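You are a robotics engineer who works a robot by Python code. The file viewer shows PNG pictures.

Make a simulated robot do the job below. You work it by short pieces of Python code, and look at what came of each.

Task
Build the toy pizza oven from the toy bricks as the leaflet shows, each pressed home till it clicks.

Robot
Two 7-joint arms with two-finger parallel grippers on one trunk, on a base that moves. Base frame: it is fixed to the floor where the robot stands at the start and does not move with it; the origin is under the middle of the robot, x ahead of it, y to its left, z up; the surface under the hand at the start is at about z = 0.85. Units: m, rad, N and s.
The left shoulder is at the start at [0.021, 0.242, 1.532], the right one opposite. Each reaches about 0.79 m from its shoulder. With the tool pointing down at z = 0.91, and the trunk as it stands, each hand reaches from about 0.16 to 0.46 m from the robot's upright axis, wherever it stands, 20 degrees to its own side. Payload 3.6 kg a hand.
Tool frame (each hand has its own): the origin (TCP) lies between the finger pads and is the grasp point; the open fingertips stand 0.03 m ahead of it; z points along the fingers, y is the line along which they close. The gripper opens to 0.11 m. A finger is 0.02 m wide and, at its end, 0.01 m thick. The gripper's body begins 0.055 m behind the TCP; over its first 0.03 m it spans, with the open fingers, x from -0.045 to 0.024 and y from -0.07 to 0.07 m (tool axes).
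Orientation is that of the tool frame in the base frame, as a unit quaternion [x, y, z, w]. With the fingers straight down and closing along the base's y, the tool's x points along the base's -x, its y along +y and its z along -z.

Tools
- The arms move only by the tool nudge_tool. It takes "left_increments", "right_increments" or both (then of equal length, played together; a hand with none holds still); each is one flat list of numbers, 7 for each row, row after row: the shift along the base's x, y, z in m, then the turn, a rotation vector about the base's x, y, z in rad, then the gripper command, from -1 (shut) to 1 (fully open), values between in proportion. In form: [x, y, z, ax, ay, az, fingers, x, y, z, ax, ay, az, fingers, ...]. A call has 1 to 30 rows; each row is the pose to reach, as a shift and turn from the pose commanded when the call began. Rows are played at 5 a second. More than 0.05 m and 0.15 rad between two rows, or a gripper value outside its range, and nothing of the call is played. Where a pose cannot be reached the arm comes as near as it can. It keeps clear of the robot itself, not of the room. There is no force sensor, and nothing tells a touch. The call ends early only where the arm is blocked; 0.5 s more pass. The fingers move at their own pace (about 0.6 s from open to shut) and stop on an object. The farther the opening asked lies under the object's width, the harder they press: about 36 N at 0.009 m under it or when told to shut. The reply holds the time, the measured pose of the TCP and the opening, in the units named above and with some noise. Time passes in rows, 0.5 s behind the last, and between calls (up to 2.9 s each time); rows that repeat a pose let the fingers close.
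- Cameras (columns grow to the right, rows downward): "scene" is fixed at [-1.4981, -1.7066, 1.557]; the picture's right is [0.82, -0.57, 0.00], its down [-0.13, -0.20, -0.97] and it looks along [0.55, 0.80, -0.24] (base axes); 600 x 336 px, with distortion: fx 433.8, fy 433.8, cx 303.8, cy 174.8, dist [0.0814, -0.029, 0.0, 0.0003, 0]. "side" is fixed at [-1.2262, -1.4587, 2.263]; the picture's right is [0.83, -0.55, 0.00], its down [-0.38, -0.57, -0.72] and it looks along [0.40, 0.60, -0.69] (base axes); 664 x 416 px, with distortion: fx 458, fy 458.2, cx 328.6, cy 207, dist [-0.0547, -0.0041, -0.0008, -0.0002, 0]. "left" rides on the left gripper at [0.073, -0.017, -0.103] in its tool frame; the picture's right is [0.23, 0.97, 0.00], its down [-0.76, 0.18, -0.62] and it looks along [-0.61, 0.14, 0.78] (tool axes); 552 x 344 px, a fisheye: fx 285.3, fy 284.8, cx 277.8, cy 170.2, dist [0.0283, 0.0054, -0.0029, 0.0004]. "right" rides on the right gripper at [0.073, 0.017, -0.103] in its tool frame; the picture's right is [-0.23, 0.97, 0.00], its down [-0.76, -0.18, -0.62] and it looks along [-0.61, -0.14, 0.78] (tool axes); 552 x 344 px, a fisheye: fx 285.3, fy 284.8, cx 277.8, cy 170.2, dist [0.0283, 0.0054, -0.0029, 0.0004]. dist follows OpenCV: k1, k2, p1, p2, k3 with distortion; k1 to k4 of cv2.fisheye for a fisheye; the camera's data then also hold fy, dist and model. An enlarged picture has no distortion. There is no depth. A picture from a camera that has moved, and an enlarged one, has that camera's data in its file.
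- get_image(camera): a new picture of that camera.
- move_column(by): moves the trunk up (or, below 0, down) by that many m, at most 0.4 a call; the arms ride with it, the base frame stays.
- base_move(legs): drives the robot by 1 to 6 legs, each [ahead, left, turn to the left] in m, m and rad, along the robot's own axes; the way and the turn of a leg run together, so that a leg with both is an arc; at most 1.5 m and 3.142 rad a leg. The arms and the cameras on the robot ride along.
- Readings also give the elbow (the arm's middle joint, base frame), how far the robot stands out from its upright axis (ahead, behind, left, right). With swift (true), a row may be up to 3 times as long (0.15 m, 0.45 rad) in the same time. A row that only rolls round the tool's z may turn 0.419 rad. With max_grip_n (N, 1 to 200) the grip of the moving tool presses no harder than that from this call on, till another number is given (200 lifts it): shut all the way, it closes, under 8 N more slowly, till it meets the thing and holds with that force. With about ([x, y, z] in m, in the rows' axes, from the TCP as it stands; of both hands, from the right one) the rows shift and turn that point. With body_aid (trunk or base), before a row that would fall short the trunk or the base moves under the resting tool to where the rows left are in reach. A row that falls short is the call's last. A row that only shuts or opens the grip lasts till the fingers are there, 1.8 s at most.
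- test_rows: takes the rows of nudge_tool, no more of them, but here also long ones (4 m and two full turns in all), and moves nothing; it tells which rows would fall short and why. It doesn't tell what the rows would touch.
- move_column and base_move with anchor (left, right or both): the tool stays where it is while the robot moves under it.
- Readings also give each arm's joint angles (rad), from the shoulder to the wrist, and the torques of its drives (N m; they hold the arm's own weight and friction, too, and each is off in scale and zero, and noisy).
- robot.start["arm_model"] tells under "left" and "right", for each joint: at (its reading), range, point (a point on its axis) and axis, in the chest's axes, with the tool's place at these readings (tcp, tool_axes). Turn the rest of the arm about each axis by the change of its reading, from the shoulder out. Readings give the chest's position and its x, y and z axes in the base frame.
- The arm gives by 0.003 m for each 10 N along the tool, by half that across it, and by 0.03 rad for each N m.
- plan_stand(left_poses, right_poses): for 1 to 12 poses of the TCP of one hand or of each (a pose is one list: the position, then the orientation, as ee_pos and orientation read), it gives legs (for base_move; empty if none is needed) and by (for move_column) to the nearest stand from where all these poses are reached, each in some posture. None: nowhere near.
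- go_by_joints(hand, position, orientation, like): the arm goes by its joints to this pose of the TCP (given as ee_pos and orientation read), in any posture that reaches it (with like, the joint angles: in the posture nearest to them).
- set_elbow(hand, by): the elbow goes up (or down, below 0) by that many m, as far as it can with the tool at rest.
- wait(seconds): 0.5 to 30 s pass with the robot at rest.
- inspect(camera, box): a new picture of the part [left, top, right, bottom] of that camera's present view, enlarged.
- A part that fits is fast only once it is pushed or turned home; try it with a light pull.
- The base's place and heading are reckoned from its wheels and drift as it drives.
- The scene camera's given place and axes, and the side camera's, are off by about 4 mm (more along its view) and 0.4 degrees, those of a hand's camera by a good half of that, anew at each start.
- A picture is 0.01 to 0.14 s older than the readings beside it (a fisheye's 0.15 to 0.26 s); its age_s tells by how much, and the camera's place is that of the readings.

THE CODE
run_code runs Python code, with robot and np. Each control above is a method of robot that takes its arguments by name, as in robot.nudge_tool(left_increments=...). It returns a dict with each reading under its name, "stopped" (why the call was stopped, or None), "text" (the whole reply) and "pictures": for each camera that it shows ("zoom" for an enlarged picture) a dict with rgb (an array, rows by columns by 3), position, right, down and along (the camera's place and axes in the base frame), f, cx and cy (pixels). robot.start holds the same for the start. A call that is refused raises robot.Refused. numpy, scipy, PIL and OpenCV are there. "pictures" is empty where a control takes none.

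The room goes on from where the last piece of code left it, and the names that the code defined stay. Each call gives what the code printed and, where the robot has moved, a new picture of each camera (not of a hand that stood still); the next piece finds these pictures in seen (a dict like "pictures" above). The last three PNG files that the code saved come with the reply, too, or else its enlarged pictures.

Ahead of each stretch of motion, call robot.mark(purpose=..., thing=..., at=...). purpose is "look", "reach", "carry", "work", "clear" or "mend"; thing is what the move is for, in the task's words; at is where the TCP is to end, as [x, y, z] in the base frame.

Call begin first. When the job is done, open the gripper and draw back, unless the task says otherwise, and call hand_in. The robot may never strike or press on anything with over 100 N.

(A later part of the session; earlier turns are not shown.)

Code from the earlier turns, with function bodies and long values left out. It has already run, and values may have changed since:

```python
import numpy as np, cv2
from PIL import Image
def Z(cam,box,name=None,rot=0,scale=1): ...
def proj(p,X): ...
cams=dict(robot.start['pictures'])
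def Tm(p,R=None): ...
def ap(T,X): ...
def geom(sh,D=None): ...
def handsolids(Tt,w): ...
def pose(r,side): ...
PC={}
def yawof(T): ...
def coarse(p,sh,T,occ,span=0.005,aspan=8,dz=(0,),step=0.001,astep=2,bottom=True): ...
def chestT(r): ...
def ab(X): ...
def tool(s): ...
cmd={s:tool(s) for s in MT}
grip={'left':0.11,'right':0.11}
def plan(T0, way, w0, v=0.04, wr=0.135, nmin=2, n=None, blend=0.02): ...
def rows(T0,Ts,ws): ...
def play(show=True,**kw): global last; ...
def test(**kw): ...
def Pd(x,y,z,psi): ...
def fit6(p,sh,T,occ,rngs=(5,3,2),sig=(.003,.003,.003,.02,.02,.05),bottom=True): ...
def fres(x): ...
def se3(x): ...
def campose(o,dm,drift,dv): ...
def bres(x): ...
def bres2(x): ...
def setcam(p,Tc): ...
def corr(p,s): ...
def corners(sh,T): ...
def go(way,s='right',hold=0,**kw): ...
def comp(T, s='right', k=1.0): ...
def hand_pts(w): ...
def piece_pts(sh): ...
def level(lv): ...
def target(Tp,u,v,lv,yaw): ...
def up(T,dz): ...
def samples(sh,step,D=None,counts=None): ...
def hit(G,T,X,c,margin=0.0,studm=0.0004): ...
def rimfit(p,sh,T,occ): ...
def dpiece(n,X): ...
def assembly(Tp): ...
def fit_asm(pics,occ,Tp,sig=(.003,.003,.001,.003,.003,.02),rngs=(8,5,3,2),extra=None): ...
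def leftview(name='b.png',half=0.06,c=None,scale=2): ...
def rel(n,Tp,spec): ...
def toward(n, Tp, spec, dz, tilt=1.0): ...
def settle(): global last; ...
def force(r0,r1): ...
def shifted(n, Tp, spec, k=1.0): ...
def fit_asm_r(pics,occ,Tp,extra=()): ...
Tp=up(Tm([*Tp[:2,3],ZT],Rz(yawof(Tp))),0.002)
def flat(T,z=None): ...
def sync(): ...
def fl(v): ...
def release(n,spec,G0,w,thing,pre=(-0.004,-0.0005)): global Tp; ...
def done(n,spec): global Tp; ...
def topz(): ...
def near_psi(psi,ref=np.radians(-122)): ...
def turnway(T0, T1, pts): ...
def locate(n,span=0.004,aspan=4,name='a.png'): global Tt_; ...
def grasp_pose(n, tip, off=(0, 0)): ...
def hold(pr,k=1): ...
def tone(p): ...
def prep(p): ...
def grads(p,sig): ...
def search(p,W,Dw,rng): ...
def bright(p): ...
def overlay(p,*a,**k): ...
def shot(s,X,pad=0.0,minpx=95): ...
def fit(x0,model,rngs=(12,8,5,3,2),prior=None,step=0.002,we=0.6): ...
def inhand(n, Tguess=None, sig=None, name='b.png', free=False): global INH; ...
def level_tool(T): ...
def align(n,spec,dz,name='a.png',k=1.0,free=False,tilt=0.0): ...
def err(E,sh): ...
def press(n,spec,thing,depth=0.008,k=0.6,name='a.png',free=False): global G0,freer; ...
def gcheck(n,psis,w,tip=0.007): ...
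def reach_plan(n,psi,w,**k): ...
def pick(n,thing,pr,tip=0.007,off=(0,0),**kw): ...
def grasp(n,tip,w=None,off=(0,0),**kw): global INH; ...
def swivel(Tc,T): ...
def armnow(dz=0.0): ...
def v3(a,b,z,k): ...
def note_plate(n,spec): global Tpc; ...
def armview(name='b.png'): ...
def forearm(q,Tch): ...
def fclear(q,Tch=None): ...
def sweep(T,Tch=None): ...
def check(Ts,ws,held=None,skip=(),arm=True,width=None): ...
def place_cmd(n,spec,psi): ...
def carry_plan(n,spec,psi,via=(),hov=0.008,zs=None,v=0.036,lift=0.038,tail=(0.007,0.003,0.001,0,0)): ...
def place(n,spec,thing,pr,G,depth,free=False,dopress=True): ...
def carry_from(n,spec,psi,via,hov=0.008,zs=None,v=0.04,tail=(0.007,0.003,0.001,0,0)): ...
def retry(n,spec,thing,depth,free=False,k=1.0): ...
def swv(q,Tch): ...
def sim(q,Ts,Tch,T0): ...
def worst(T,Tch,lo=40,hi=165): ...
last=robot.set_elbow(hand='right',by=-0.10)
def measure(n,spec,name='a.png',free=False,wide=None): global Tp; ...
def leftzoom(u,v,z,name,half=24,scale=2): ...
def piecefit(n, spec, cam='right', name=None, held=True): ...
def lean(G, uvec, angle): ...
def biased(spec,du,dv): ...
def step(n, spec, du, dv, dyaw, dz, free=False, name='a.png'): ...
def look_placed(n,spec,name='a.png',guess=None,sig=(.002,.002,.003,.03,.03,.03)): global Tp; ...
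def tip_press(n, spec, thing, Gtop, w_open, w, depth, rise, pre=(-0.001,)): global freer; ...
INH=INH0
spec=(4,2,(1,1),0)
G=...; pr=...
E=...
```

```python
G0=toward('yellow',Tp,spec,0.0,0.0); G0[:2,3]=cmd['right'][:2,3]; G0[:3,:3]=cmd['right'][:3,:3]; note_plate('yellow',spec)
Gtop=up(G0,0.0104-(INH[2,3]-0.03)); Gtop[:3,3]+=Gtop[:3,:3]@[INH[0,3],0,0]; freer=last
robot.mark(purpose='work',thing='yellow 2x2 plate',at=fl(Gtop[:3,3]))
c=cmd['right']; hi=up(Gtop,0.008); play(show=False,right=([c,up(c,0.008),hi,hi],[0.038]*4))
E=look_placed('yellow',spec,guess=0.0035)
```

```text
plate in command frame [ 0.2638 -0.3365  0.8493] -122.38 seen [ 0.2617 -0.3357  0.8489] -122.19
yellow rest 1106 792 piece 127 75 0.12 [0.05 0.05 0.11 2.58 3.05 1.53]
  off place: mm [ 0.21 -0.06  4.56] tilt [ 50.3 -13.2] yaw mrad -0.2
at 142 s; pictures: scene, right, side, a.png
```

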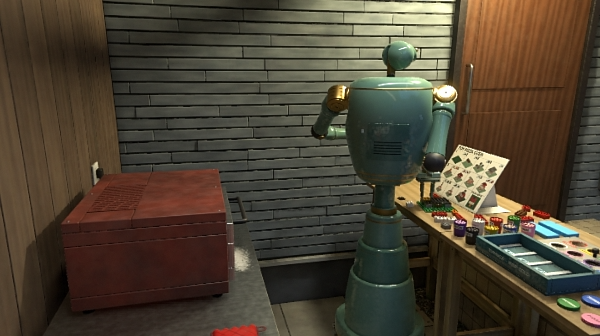

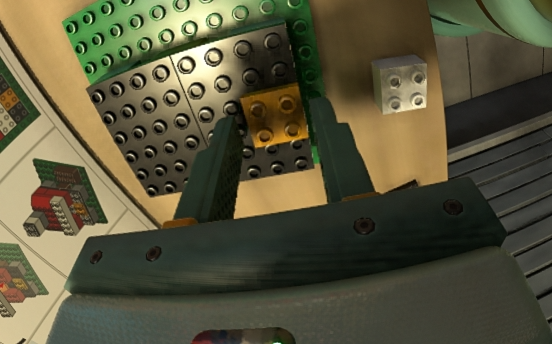

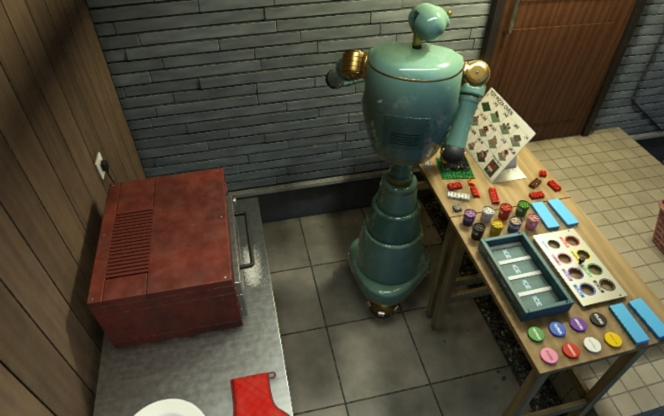

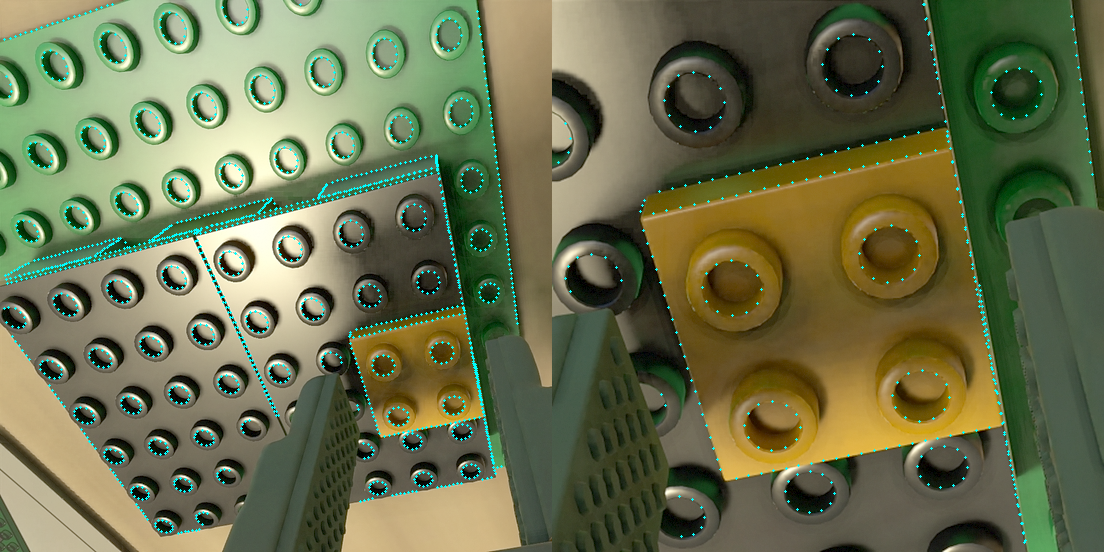

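```python
pl_=leftzoom(4,2,0.037,'a.png',half=22)
def left_fit(n,spec,name='b.png',half=40):
    # the same measure from the left camera
    cams['left']=robot.get_image(camera='left')['pictures']['left']; sh=PC[n]['sh']; T=PC[n]['T']
    uv=proj(cams['left'],Tp[:3,3]+[0,0,0.03]); pw=corr(Z('left',[uv[0]-60,uv[1]-60,uv[0]+60,uv[1]+60]),'left')
    uv=proj(cams['left'],T[:3,3]+[0,0,0.008]); p=corr(Z('left',[uv[0]-30,uv[1]-30,uv[0]+30,uv[1]+30]),'left')
    hs=handsolids(tool('right'),last['right_gripper_width']); L=np.linalg.inv(Tp)@T; oc=hs+[(dict(geom(sh),m=0.002),T)]
    T0=coarse(pw,PC['plate']['sh'],Tp,oc+[(geom(s),Tq) for s,Tq in assembly(Tp)[1:]],0.006,1,dz=np.arange(-.005,.0051,.001),astep=1)
    Tl,info=fit_asm([pw,p],oc,T0,sig=(.006,.006,.006,.01,.01,.02),rngs=(6,4,3,2,2))
    oc=hs+[(dict(geom(s),m=-0.0001),Tq) for s,Tq in assembly(Tl)]
    T2,i2=fit6(p,sh,Tl@L,oc,(5,3,2),(.001,.001,.002,.03,.03,.03)); print('left view: rest',info['n'],info['good'],'piece',i2['n'],i2['good'],np.round(i2['sd']*1000,2))
    E=np.linalg.inv(target(Tl,*spec))@T2; print('  mm',np.round(E[:3,3]*1000,2),'tilt',np.round(E[:2,2]*1000,1))
    if name: overlay(p,assembly(Tl)+[(sh,T2)],None,hs,scale=2,studs=False).rotate(180).save(name)
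left_fit('yellow',spec)
```

```text
left view: rest 1801 799 piece 89 58 [0.09 0.47 0.17 3.07 3.92 4.66]
  mm [-0.11  0.29  3.93] tilt [ 43.1 -16.4]
at 142 s; pictures: a.png, b.png
```

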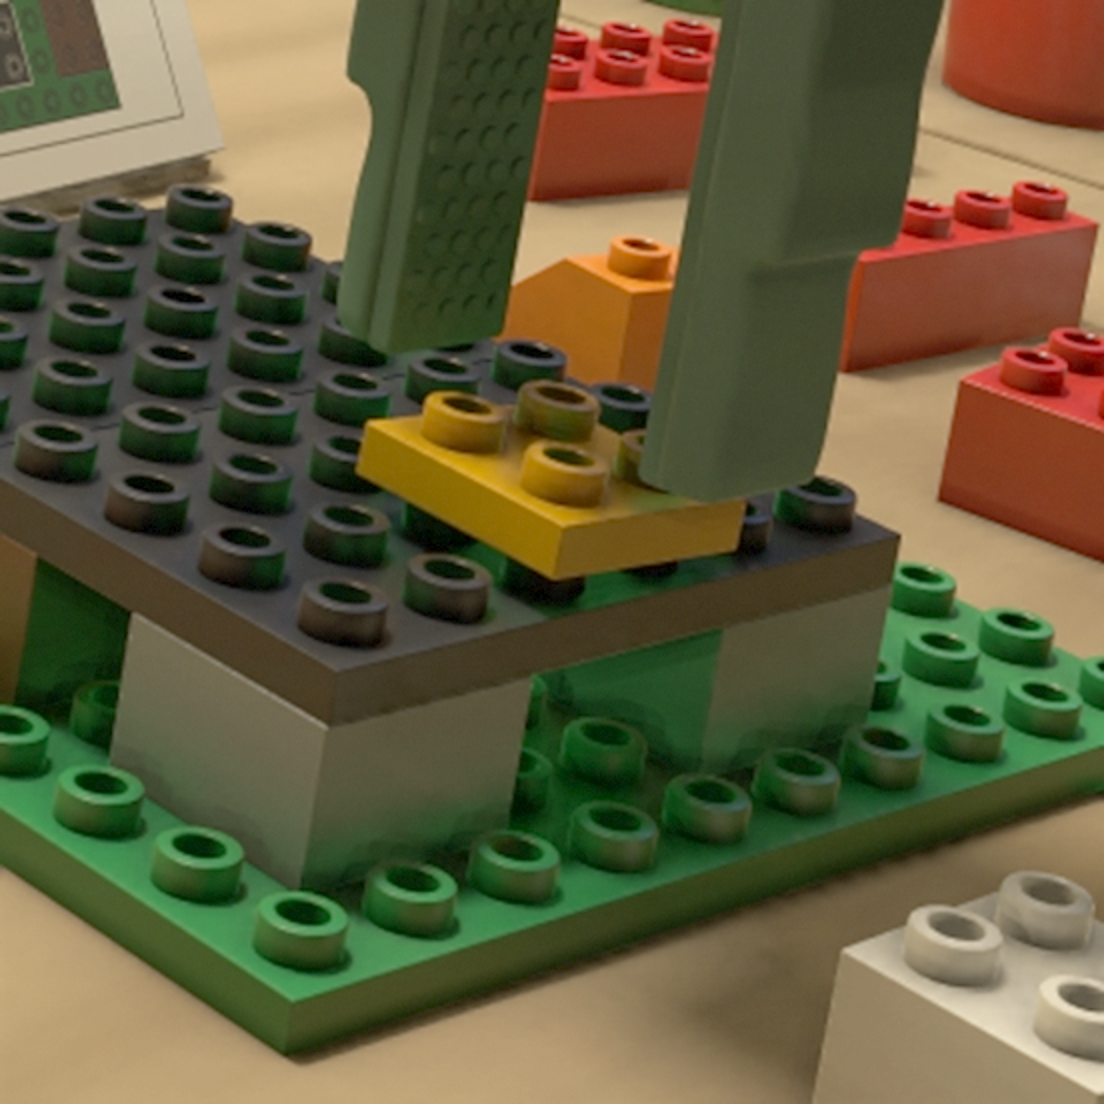

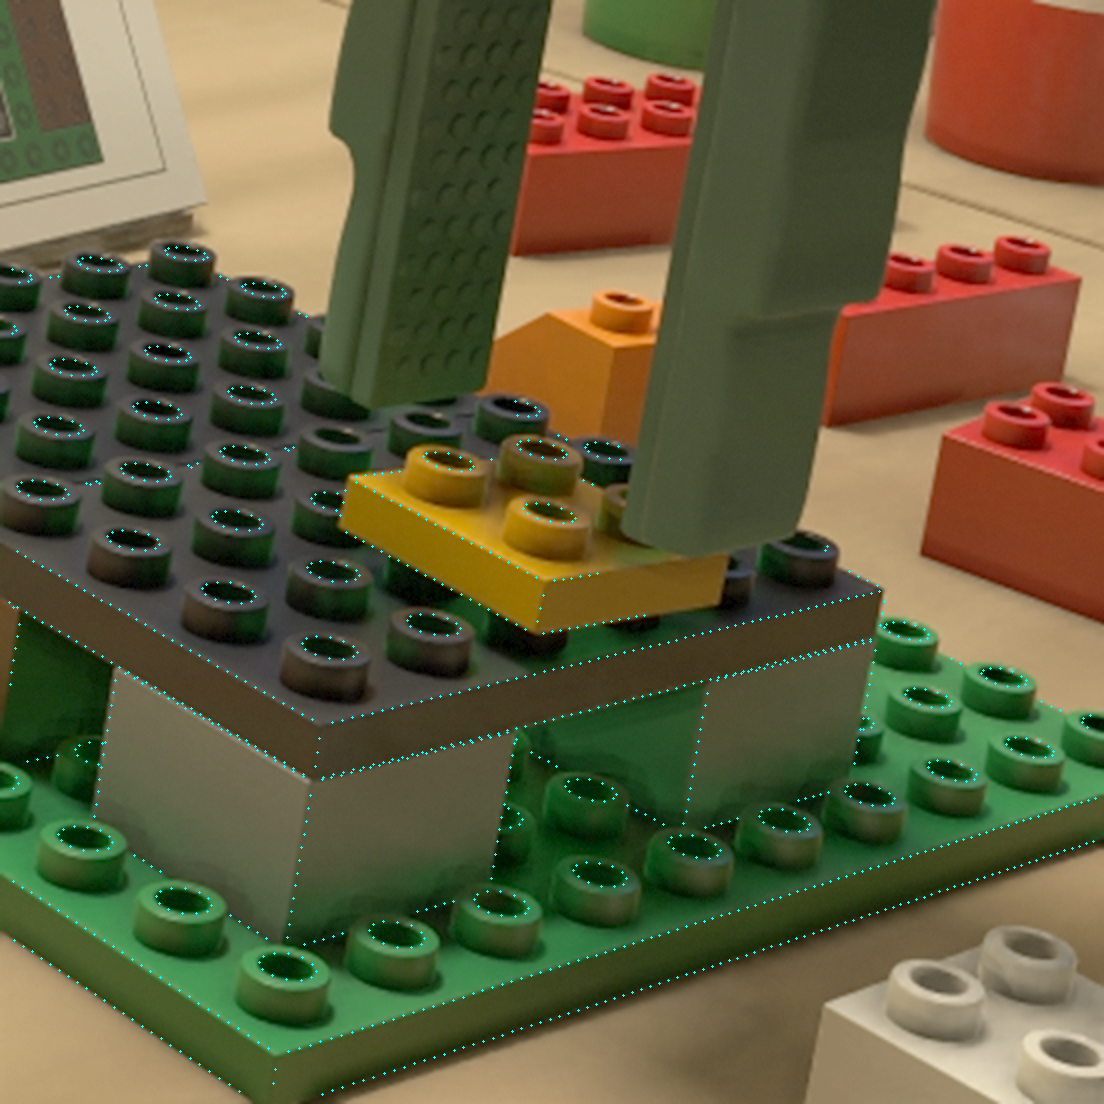

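```python
names=['play','test','check','gcheck','plan','hold','up','Pd','Rdown','near_psi','turnway','v3','reach_plan','pick','locate','grasp_pose','grasp','inhand','place_cmd','carry_plan','carry_from','place','measure','align','step','biased','err','press','retry','lean','tip_press','look_placed','piecefit','left_fit','leftzoom','leftview','note_plate','release','done','force','settle','fl','fclear']
spec=(4,2,(1,1),0)
robot.mark(purpose='work',thing='yellow plate',at=fl(Gtop[:3,3]))
freer=last
ds=[0.008,0.005,0.002,-0.001,-0.004,-0.007,-0.007]
play(show=False,right=([up(Gtop,d) for d in ds],[0.0]*len(ds))); print('force',force(freer,last)[0],last['stopped'],last['right_gripper_width'])
print('tool-Gtop',np.round((tool('right')-Gtop)[:3,3]*1000,1))
look_placed('yellow',spec,guess=0); left_fit('yellow',spec)
```

```text
force [ -1.1   0.4 -18.7] None 0.0
tool-Gtop [-0.8  0.2 -0.4]
yellow rest 1114 805 piece 47 39 0.27 [0.12 0.07 0.26 8.28 8.54 4.26]
  off place: mm [ 0.69 -0.37  1.21] tilt [-47.2  -3.9] yaw mrad -0.8
left view: rest 2022 944 piece 71 34 [0.13 0.48 0.2  6.34 4.64 6.24]
  mm [ 0.35 -0.07  0.74] tilt [-56.1  -9.5]
at 144 s; pictures: scene, right, side, a.png, b.png
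```

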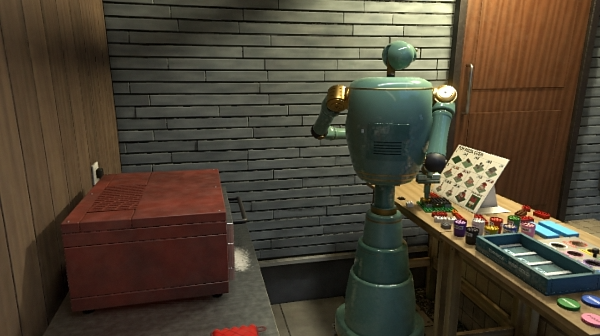

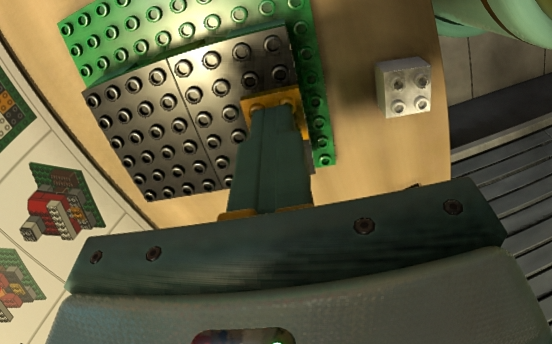

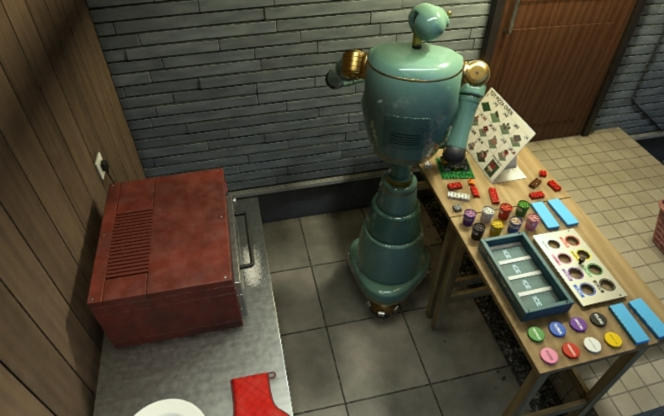

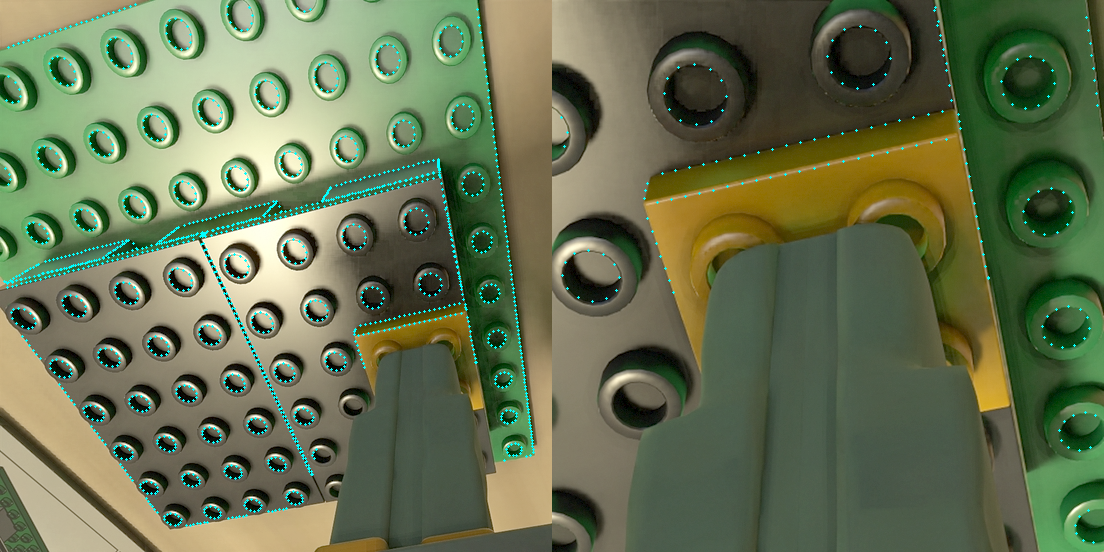

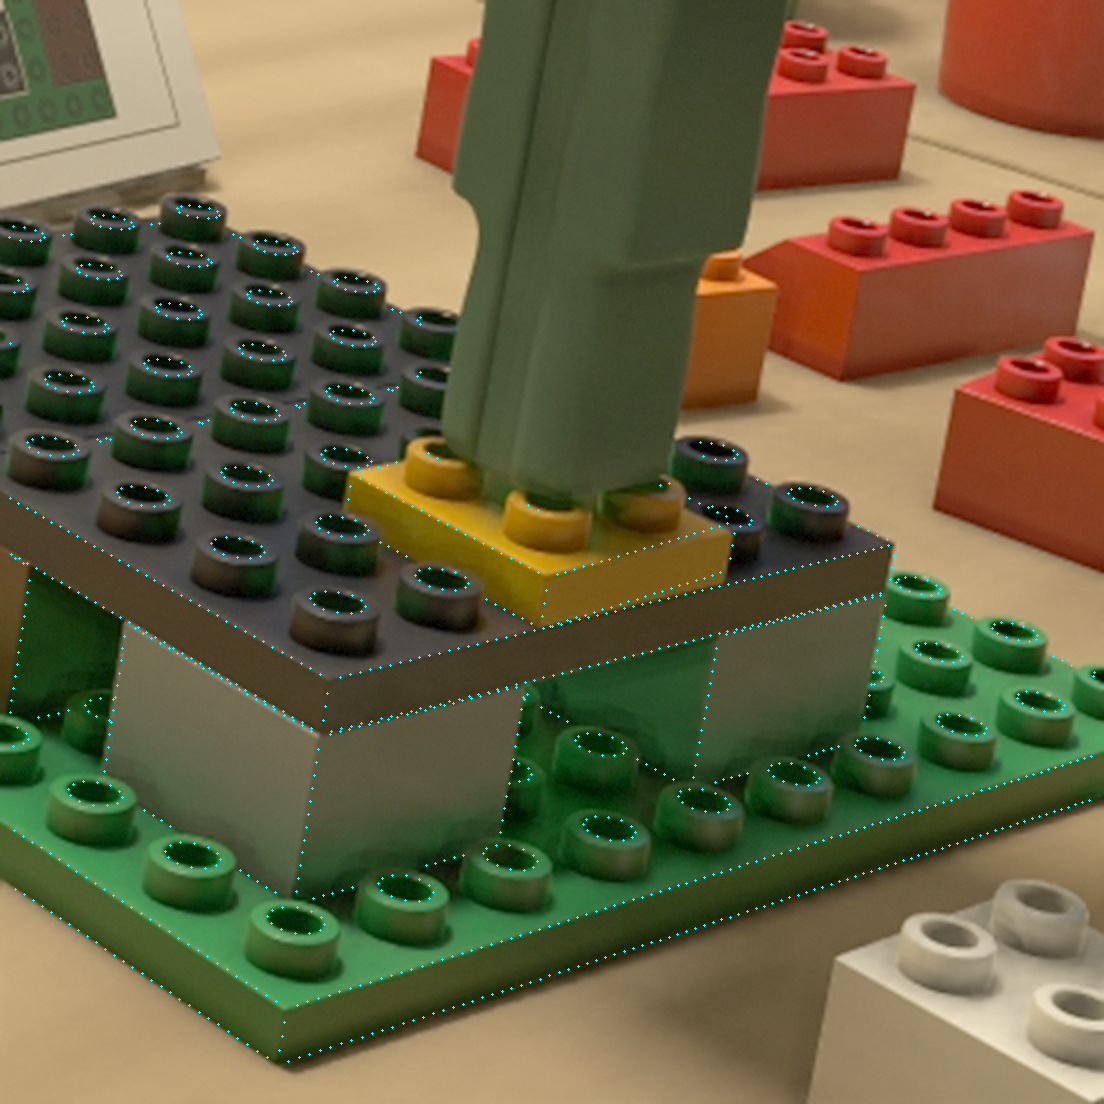

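```python
p=leftzoom(4,1,level((1,1))+0.003,'b.png',half=14)
T=target(Tp,*spec)
overlay(p,[(PC['yellow']['sh'],T)],None,None,scale=2,studs=False).rotate(180).save('a.png')
```

```text
Traceback (most recent call last):
  File "code104", line 3, in <module>
    overlay(p,[(PC['yellow']['sh'],T)],None,None,scale=2,studs=False).rotate(180).save('a.png')
    ~~~~~~~^^^^^^^^^^^^^^^^^^^^^^^^^^^^^^^^^^^^^^^^^^^^^^^^^^^^^^^^^^
  File "code49", line 25, in overlay
    def overlay(p,*a,**k): return _ov(bright(p),*a,**k)
                                  ~~~^^^^^^^^^^^^^^^^^^
  File "code11", line 87, in overlay
    oc=list(occ)+[(geom(s2),T2) for s2,T2 in items if T2 is not T]
       ~~~~^^^^^
TypeError: 'NoneType' object is not iterable
at 144 s; pictures: b.png
```

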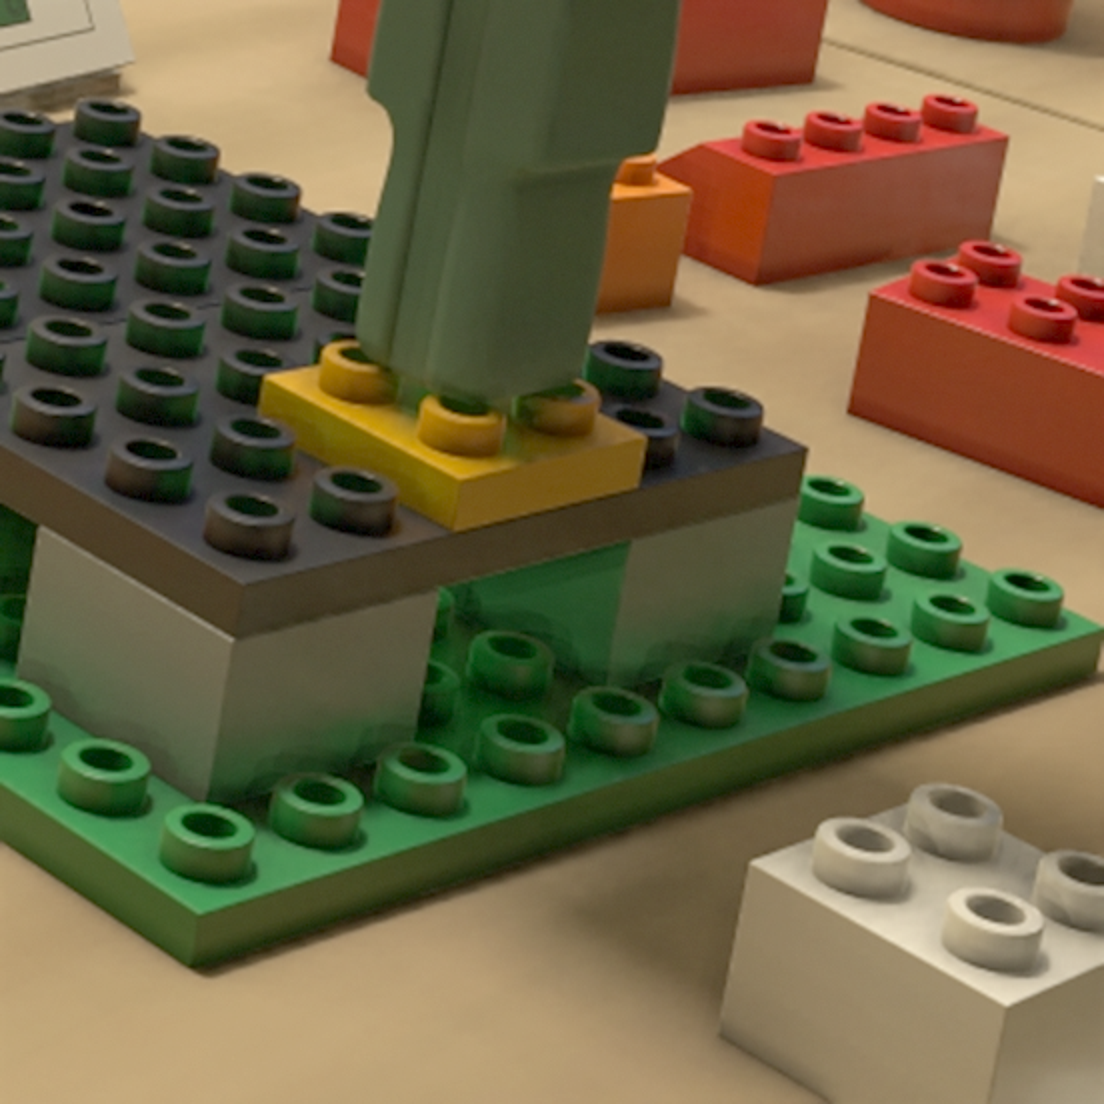

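```python
def left_plate(n=None):
    cams['left']=robot.get_image(camera='left')['pictures']['left']
    uv=proj(cams['left'],Tp[:3,3]+[0,0,0.03]); pw=corr(Z('left',[uv[0]-60,uv[1]-60,uv[0]+60,uv[1]+60]),'left')
    oc=handsolids(tool('right'),last['right_gripper_width'])
    if n: oc=oc+[(dict(geom(PC[n]['sh']),m=0.002),PC[n]['T'])]
    return pw,oc
def left_seam(n,spec,X=None,half=30,crop=None,name='a.png'):
    pw,oc=left_plate(n); T=target(Tp,*spec); X=T[:3,3]+[0,0,0.008] if X is None else X
    uv=proj(cams['left'],X); p=corr(Z('left',[uv[0]-half,uv[1]-half,uv[0]+half,uv[1]+half]),'left')
    T0=coarse(pw,PC['plate']['sh'],Tp,oc+[(geom(s),Tq) for s,Tq in assembly(Tp)[1:]],0.006,1,dz=np.arange(-.005,.0051,.001),astep=1)
    Tl,info=fit_asm([pw,p],oc,T0,sig=(.006,.006,.006,.01,.01,.02),rngs=(6,4,3,2,2))
    return p,Tl
p,Tl=left_seam('yellow',spec)
T=target(Tl,*spec)
from PIL import ImageDraw
def drawcrop(p,segs,c,r=70,S=8,name='a.png',rot=180):
    uv=proj(p,c); x0,y0=int(uv[0]-r),int(uv[1]-r)
    im=Image.fromarray(bright(p)['rgb']).crop((x0,y0,x0+2*r,y0+2*r)).resize((2*r*S,2*r*S),Image.BICUBIC); d=ImageDraw.Draw(im)
    for a,b in segs:
        for t in np.linspace(0,1,14):
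            q=(proj(p,a*(1-t)+b*t)-[x0,y0]+0.5)*S; d.ellipse([q[0]-1.5,q[1]-1.5,q[0]+1.5,q[1]+1.5],fill=(0,255,255))
    im=im.rotate(rot)
    if name: im.save(name)
    return im
segs=[(ap(T,e[0]),ap(T,e[1])) for e in geom(PC['yellow']['sh'])['E']]
drawcrop(p,segs,T[:3,3]+[0,0,0.004],r=110,S=5)
```

```text
at 144 s; pictures: a.png
```

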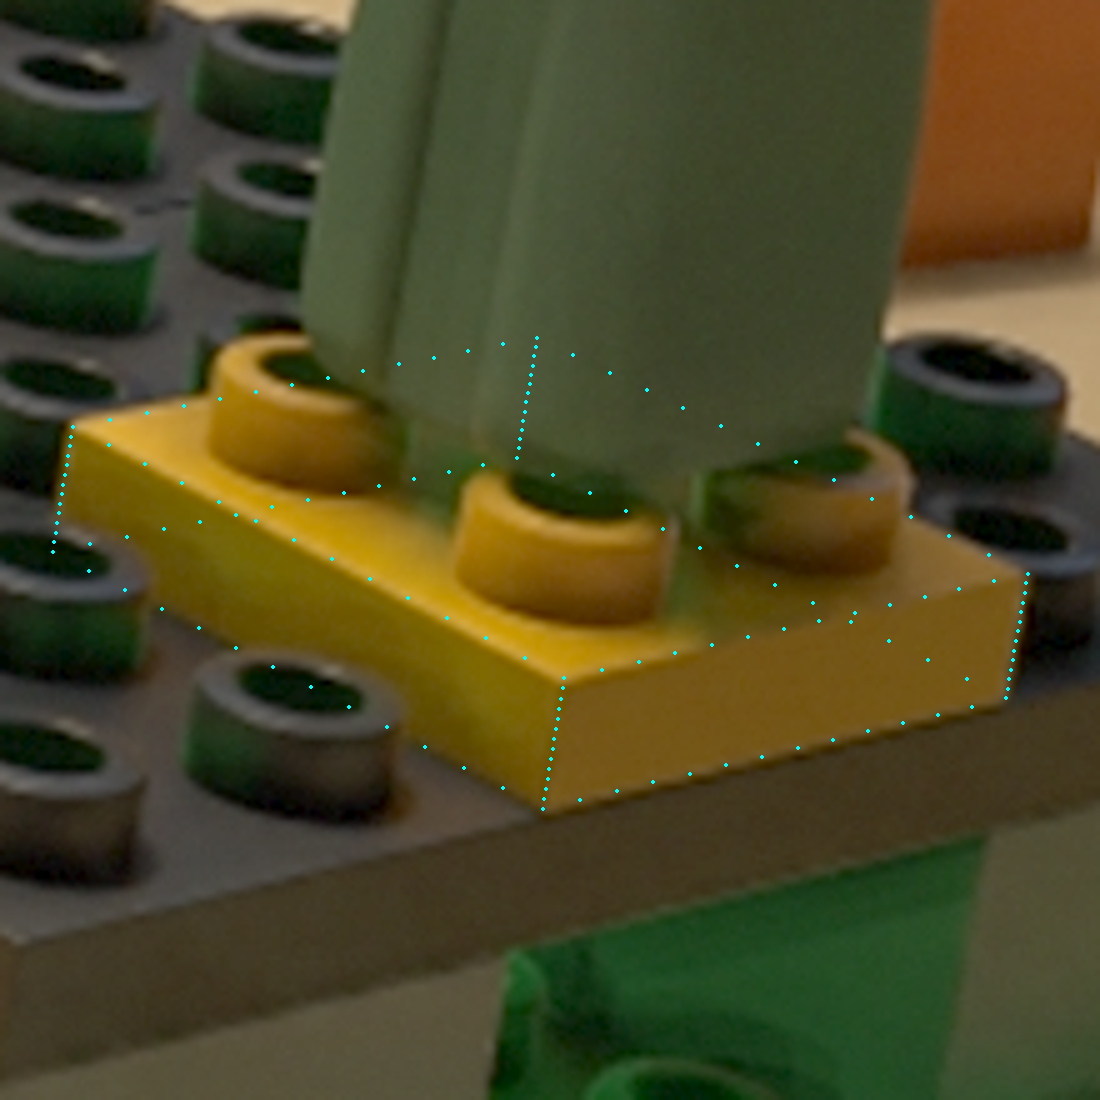

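```python
PC['yellow']['T']=target(Tp,*spec); done('yellow',spec)
print(np.degrees(yawof(PC['orange']['T'])), ab(PC['orange']['T'][:3,3]), ab(Tp[:3,3]))
for psi in (-38,-218):
    pr=reach_plan('orange',np.radians(psi),0.038); check(*pr); test(right=pr)
gcheck('orange',np.radians([-38,-218]),0.040)
spec=(4,6,(1,1),0)
Tch=chestT(last)
for psi in(-32,-212):
    T=Pd(*target(Tp,*spec)[:2,3],target(Tp,*spec)[2,3]+0.037,np.radians(psi)); print(psi); sweep(T)
```

```text
51.5573155953614 [ 0.3963 -0.3446  0.8493] [ 0.3667 -0.2182  0.8493]
15 rows; {'leaflet': (79.1, 14), 'black1': (2.2, 0), 'yellow': (-4.2, 0), 'greyD': (11.9, 0), 'arm-leaf': (152.1, 13), 'elbow limit': (144.6, 6)} q end [-1.11  0.45  0.13  2.25  0.71 -1.31 -1.12]
every row is in reach
17 rows; {'leaflet': (79.1, 16), 'black1': (2.1, 0), 'yellow': (-4.3, 0), 'greyD': (11.9, 0), 'arm-leaf': (152.2, 15), 'elbow limit': (144.6, 7)} q end [-0.78 -0.37  0.66  2.25  0.76 -1.7   1.22]
every row is in reach
-38 3 rows; {'leaflet': (72.2, 2), 'slopeB': (4.6, 1), 'plate': (7.3, 2)} q end 
-218 3 rows; {'leaflet': (67.2, 2), 'slopeB': (4.6, 1), 'plate': (7.3, 2)} q end 
-32
  swivel   48 clear   78 [ 0.5944 -0.2473  1.3043] [ 1.19  0.95 -2.5   2.21  0.68 -1.08  0.34]
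  swivel   63 clear   62 [ 0.5923 -0.3097  1.282 ] [ 0.87  1.1  -2.08  2.21  0.77 -1.19  0.11]
  swivel   78 clear   82 [ 0.5737 -0.3681  1.2566] [ 0.36  1.15 -1.49  2.21  0.83 -1.32 -0.1 ]
  swivel   93 clear   87 [ 0.5398 -0.4184  1.2296] [-0.12  1.06 -0.93  2.21  0.87 -1.46 -0.29]
  swivel  108 clear  120 [ 0.493  -0.4571  1.203 ] [-0.39  0.9  -0.57  2.21  0.88 -1.59 -0.46]
  swivel  123 clear  152 [ 0.4365 -0.4818  1.1786] [-0.53  0.69 -0.33  2.21  0.87 -1.7  -0.64]
-212
  swivel   48 clear   78 [ 0.5944 -0.2473  1.3043] [ 1.19  0.95 -2.5   2.21  0.68 -1.08 -2.81]
  swivel   93 clear   87 [ 0.5398 -0.4184  1.2296] [-0.12  1.06 -0.93  2.21  0.87 -1.46  2.86]
  swivel  108 clear  120 [ 0.493  -0.4571  1.203 ] [-0.39  0.9  -0.57  2.21  0.88 -1.59  2.68]
  swivel  123 clear  152 [ 0.4365 -0.4818  1.1786] [-0.53  0.69 -0.33  2.21  0.87 -1.7   2.5 ]
at 144 s; pictures: scene, side
```

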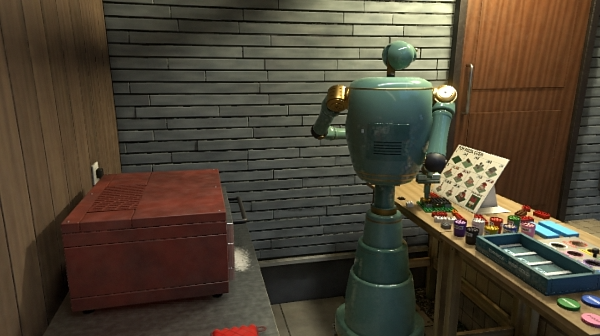

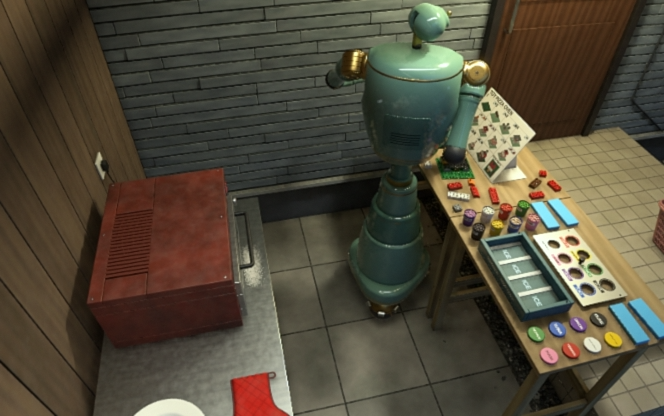

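```python
def with_pre(pre,fn):
    # pre: list of (pose, opening) rows played first; fn plans from the last of them
    c0,g0=cmd['right'],grip['right']; cmd['right'],grip['right']=pre[-1]
    try: Ts,ws=fn()
    finally: cmd['right'],grip['right']=c0,g0
    return [p for p,_ in pre]+list(Ts),np.r_[[w for _,w in pre],ws]
pr=with_pre([(up(Gtop,0.003),0.0)],lambda:reach_plan('orange',np.radians(-218),0.040,zs=Gtop[2,3]+0.02))
check(*pr); print(np.round(pr[1],3))
ok=pick('orange','orange slope brick',pr,0.007); print(ok)
```

```text
18 rows; {'leaflet': (78.8, 17), 'black1': (2.6, 0), 'yellow': (-3.8, 0), 'arm-leaf': (152.2, 16), 'elbow limit': (116.3, 8)} q end [-0.78 -0.37  0.66  2.25  0.76 -1.7   1.22]
[0.   0.   0.   0.   0.04 0.04 0.04 0.04 0.04 0.04 0.04 0.04 0.04 0.04 0.04 0.04 0.04 0.04]
right t 147.9 pos [ 0.2418 -0.4647  0.9154] err mm [-3.9 -0.6  0.1] mrad [5.4 0.  2.1] w 0.0397 q [-0.894, -0.232, 0.525, 2.253, 0.775, -1.616, 1.365] tau [-5.75, -0.17, 1.54, 5.79, -0.15, -0.05, -0.03] elbow [ 0.1611 -0.4924  1.1933] chest z 1.4017
orange at [ 0.245  -0.4629  0.8479] 51.8 moved [-0.7  1.3 -1.4] 0.24 tilt [-3.4  2.1] fit 136 84 0.23
right t 149.6 pos [ 0.2483 -0.4622  0.8847] err mm [-0.6  0.2 -0.1] mrad [ 4.   0.7 -1.1] w 0.0305 q [-0.838, -0.213, 0.515, 2.138, 0.723, -1.541, 1.339] tau [-5.38, 0.48, 1.66, 5.35, -0.04, -0.01, 0.01] elbow [ 0.1733 -0.4869  1.1845] chest z 1.4017
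orange in hand [ 1.53  0.12 36.11] turn [ 0.  -0.4  0.3] fit 107 49 0.21
True
at 150 s; pictures: scene, right, side, a.png, b.png
```

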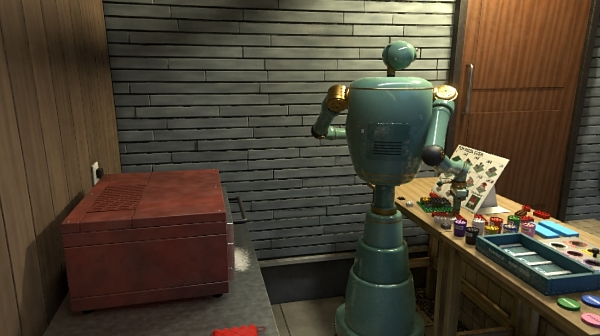

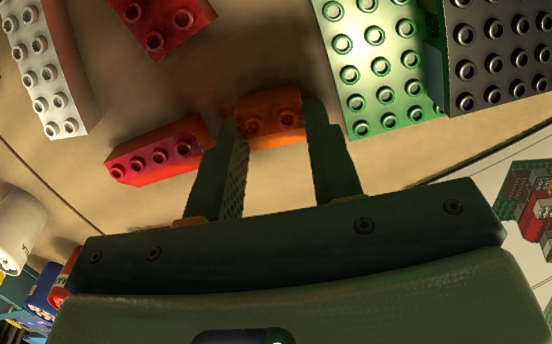

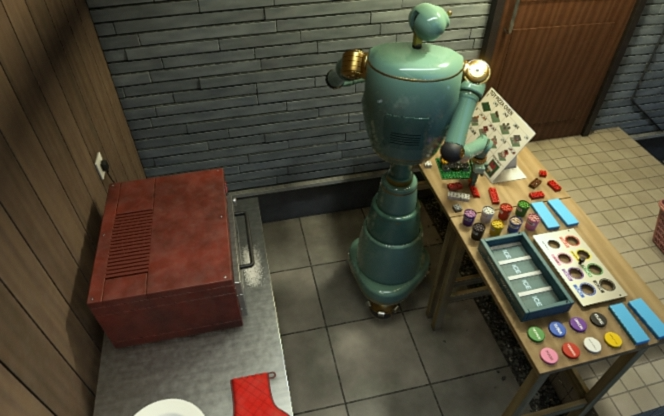

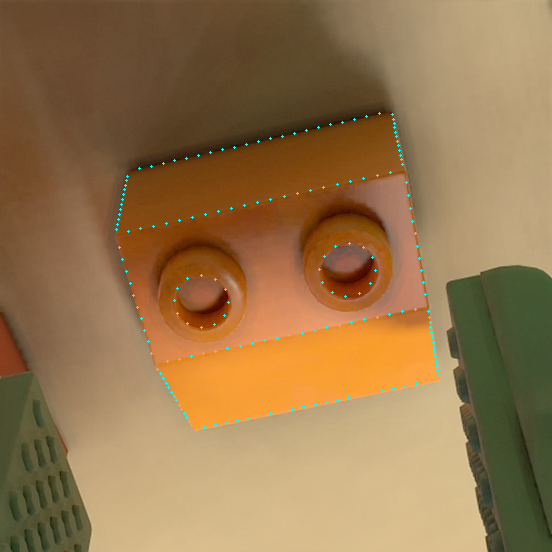

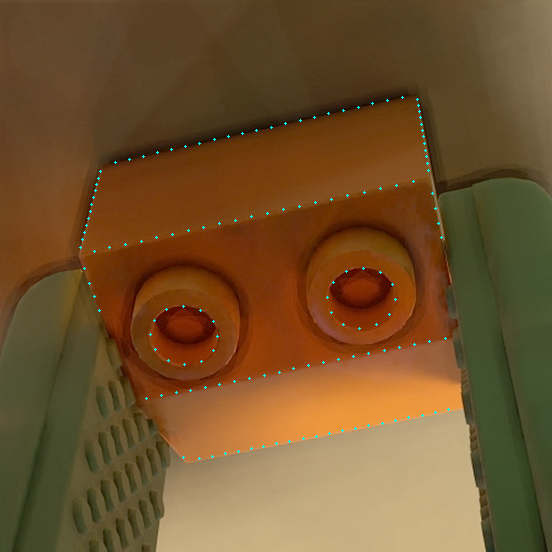

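```python
spec=(4,6,(1,1),0)
pr,G=carry_plan('orange',spec,np.radians(-32)); print(np.degrees(yawof(G)),G[:3,3]); check(*pr,held='orange',width=0.031); test(right=pr)
for T in pr[0]: print(ab(T[:3,3]),round(np.degrees(near_psi(yawof(T)))))
```

```text
-32.35686259390804 [ 0.2846032  -0.33064668  0.91735796]
33 rows; {'leaflet': (65.9, 0), 'black1': (5.6, 31), 'greyA': (11.4, 31), 'brown26': (10.3, 31), 'plate': (9.0, 0), 'greyE': (11.0, 31), 'black2': (3.9, 31), 'arm-leaf': (140.3, 0), 'elbow limit': (114.5, 10)} q end [-0.5   0.76 -0.4   2.24  0.89 -1.7  -0.55]
right hand would fall short: row 25, 26, 27, 28, 29, 30 (row 25: the arm would meet the robot's body; short by 0.002 m and 1.972 rad; another posture of the arm reaches the last pose; with body_aid the robot looks for a place from which the rows are in reach)
[ 0.3986 -0.3419  0.8958] -218
[ 0.3986 -0.341   0.9217] -217
[ 0.398  -0.3358  0.9268] -210
[ 0.3975 -0.3304  0.9304] -203
[ 0.3969 -0.3249  0.934 ] -195
[ 0.3963 -0.3195  0.9376] -188
[ 0.3958 -0.314   0.9412] -180
[ 0.3952 -0.3086  0.9448] -173
[ 0.3946 -0.3031  0.9484] -165
[ 0.3941 -0.2977  0.952 ] -158
[ 0.3935 -0.2922  0.9532] -150
[ 0.3929 -0.2867  0.953 ] -143
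[ 0.3924 -0.2813  0.9527] -135
[ 0.3918 -0.2759  0.9525] -128
[ 0.3912 -0.2704  0.9522] -120
[ 0.3907 -0.265   0.952 ] -113
[ 0.3901 -0.2595  0.9517] -106
[ 0.3895 -0.2541  0.9515] -98
[ 0.389  -0.2486  0.9513] -91
[ 0.3884 -0.2432  0.951 ] -83
[ 0.3878 -0.2377  0.9508] -76
[ 0.3873 -0.2323  0.9505] -68
[ 0.3867 -0.2268  0.9503] -61
[ 0.3861 -0.2214  0.95  ] -53
[ 0.3856 -0.2159  0.9498] -46
[ 0.385  -0.2105  0.9496] -38
[ 0.3846 -0.2064  0.9452] -33
[ 0.3846 -0.206   0.9374] -32
[ 0.3846 -0.206   0.9324] -32
[ 0.3846 -0.206   0.9284] -32
[ 0.3846 -0.206   0.9264] -32
[ 0.3846 -0.206   0.9254] -32
[ 0.3846 -0.206   0.9254] -32
at 150 s; pictures: scene, side
```

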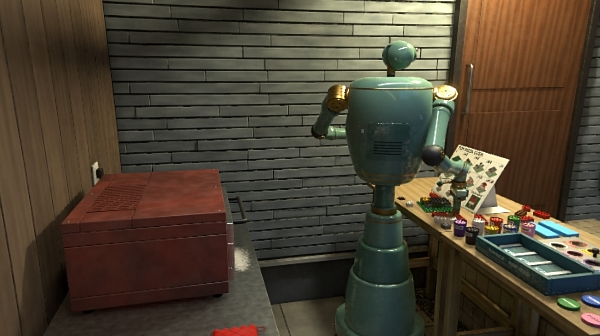

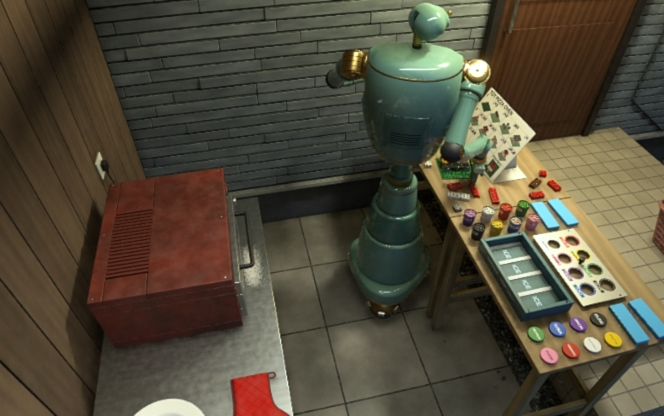

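```python
_rows0=rows
def rows(T0,Ts,ws):
    A=np.array(_rows0(T0,Ts,ws)).reshape(-1,7); prev=np.zeros(3)
    for r in A:
        v=r[3:6].copy(); n=np.linalg.norm(v)
        if n>1.5:
            alt=v/n*(n-2*np.pi)
            if np.linalg.norm(alt-prev)<np.linalg.norm(v-prev): v=alt
        r[3:6]=v; prev=v
    return [float(x) for x in A.ravel()]
plan.__defaults__=(0.04,0.145,2,None,0.02)
pr,G=carry_plan('orange',spec,np.radians(-32),tail=(0.006,0.002,0,0)); check(*pr,held='orange',width=0.031); test(right=pr)
A=np.array(rows(cmd['right'],*pr)).reshape(-1,7); print(len(A),np.abs(np.diff(A[:,5])).max(),A[-1])
```

```text
30 rows; {'leaflet': (66.0, 0), 'black1': (5.6, 28), 'greyA': (11.4, 28), 'brown26': (10.3, 28), 'plate': (9.0, 0), 'greyE': (11.0, 28), 'black2': (3.9, 28), 'arm-leaf': (140.4, 0), 'elbow limit': (114.2, 9)} q end [-0.5   0.76 -0.4   2.24  0.89 -1.7  -0.55]
every row is in reach
30 0.14161271058496605 [ 0.03574932  0.13180334  0.04049935  0.          0.          3.24562329 -1.        ]
at 150 s; pictures: scene, side
```

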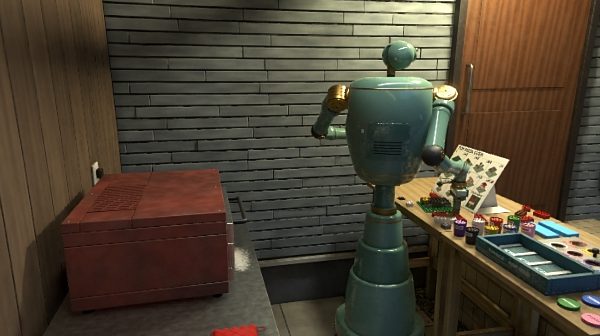

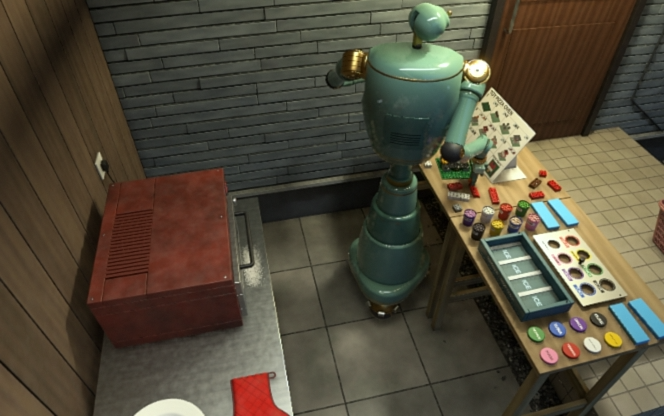

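```python
E=place('orange',spec,'orange slope brick',pr,G,0.007,dopress=False); print(err(E,PC['orange']['sh']))
```

```text
right t 155.7 pos [ 0.2844 -0.3301  0.9251] err mm [-0.2  0.6 -0.2] mrad [-0.9  5.2 -1.4] w 0.0305 q [-0.494, 0.766, -0.4, 2.238, 0.899, -1.698, -0.553] tau [-0.63, 4.67, 2.52, 5.51, -0.13, -0.02, -0.01] elbow [ 0.4593 -0.4768  1.187 ] chest z 1.4022
orange in hand [ 1.49  0.06 36.3 ] turn [ 0.1 -0.1  0.2] fit 107 55 0.2
  plate moved [-0.32 -0.05 -1.77] [2.7 1.6 0.6] 1139 864 0.21 sd [0.02 0.02 0.04]
  off place: mm [0.11 0.1  9.28] tilt [-4.9  1.3] yaw mrad -2.1
0.00016987748800165333
at 156 s; pictures: scene, right, side, a.png
```

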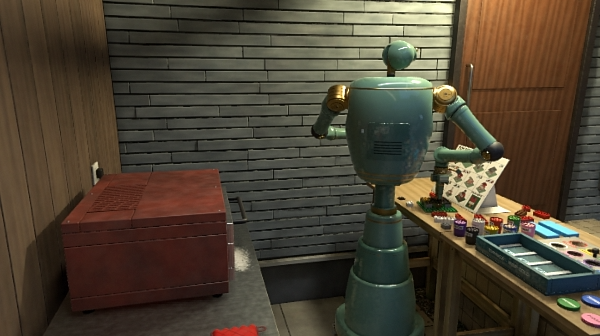

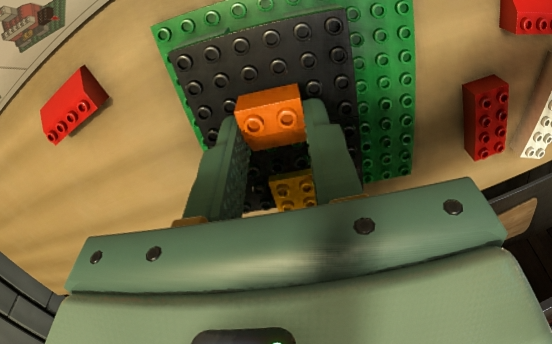

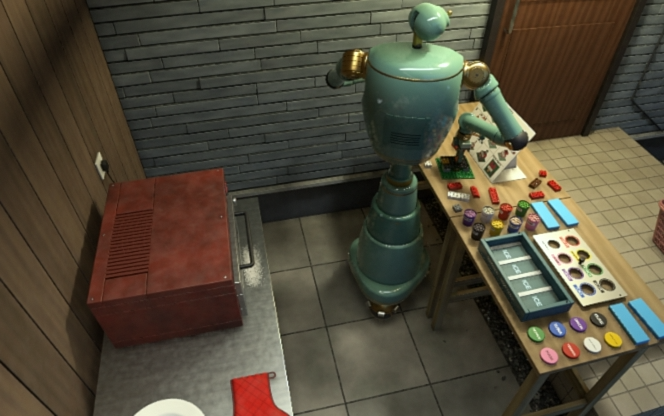

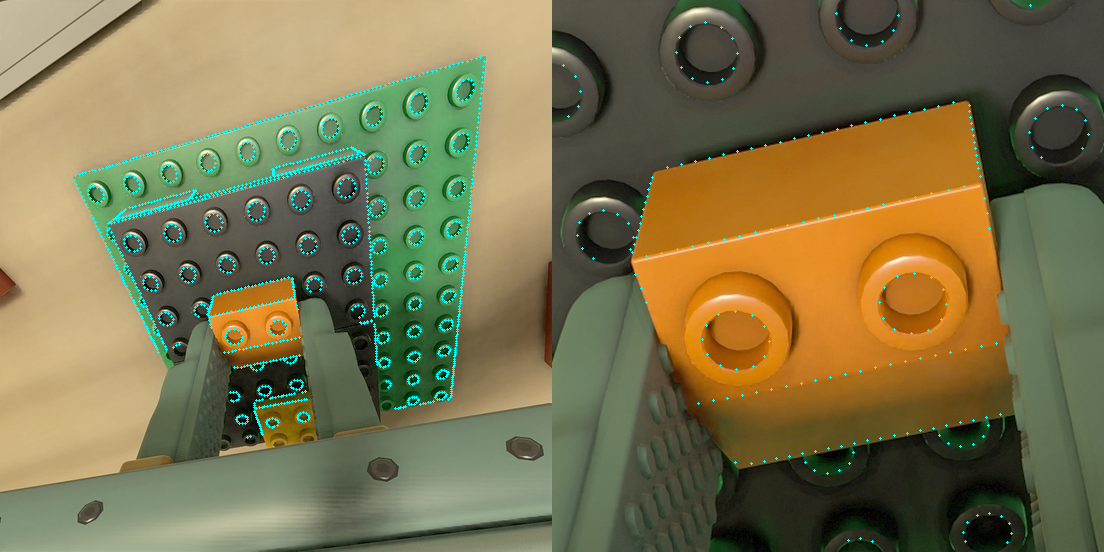

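```python
E=press('orange',spec,'orange slope brick',0.0075,k=0.5)
def seam(n,spec,X=None,r=120,S=4,name='b.png',half=30):
    p,Tl=left_seam(n,spec,X,half); T=target(Tl,*spec); g=geom(PC[n]['sh']); c=p['position']
    cl=ap(np.linalg.inv(T),np.array(c)); vis=g['N']@cl-g['d']>0
    segs=[(ap(T,e[0]),ap(T,e[1])) for e in g['E'] if vis[e[2]] or vis[e[3]]]
    Xc=T[:3,3]+[0,0,0.008] if X is None else ap(Tl@np.linalg.inv(Tp),X)
    drawcrop(p,segs,Xc,r=r,S=S,name=name)
seam('orange',spec)
```

```text
force [  0.5   3.2 -23.2] None
orange in hand [ 1.44  0.06 36.39] turn [ 0.1 -0.4  0.2] fit 107 50 0.44
  plate moved [-0.09 -0.95 -1.66] [-0.1  0.7  0.6] 1076 787 0.21 sd [0.02 0.02 0.04]
  off place: mm [ 0.09 -0.05  0.14] tilt [-4.2 -5. ] yaw mrad 0.1
at 157 s; pictures: scene, right, side, a.png, b.png
```

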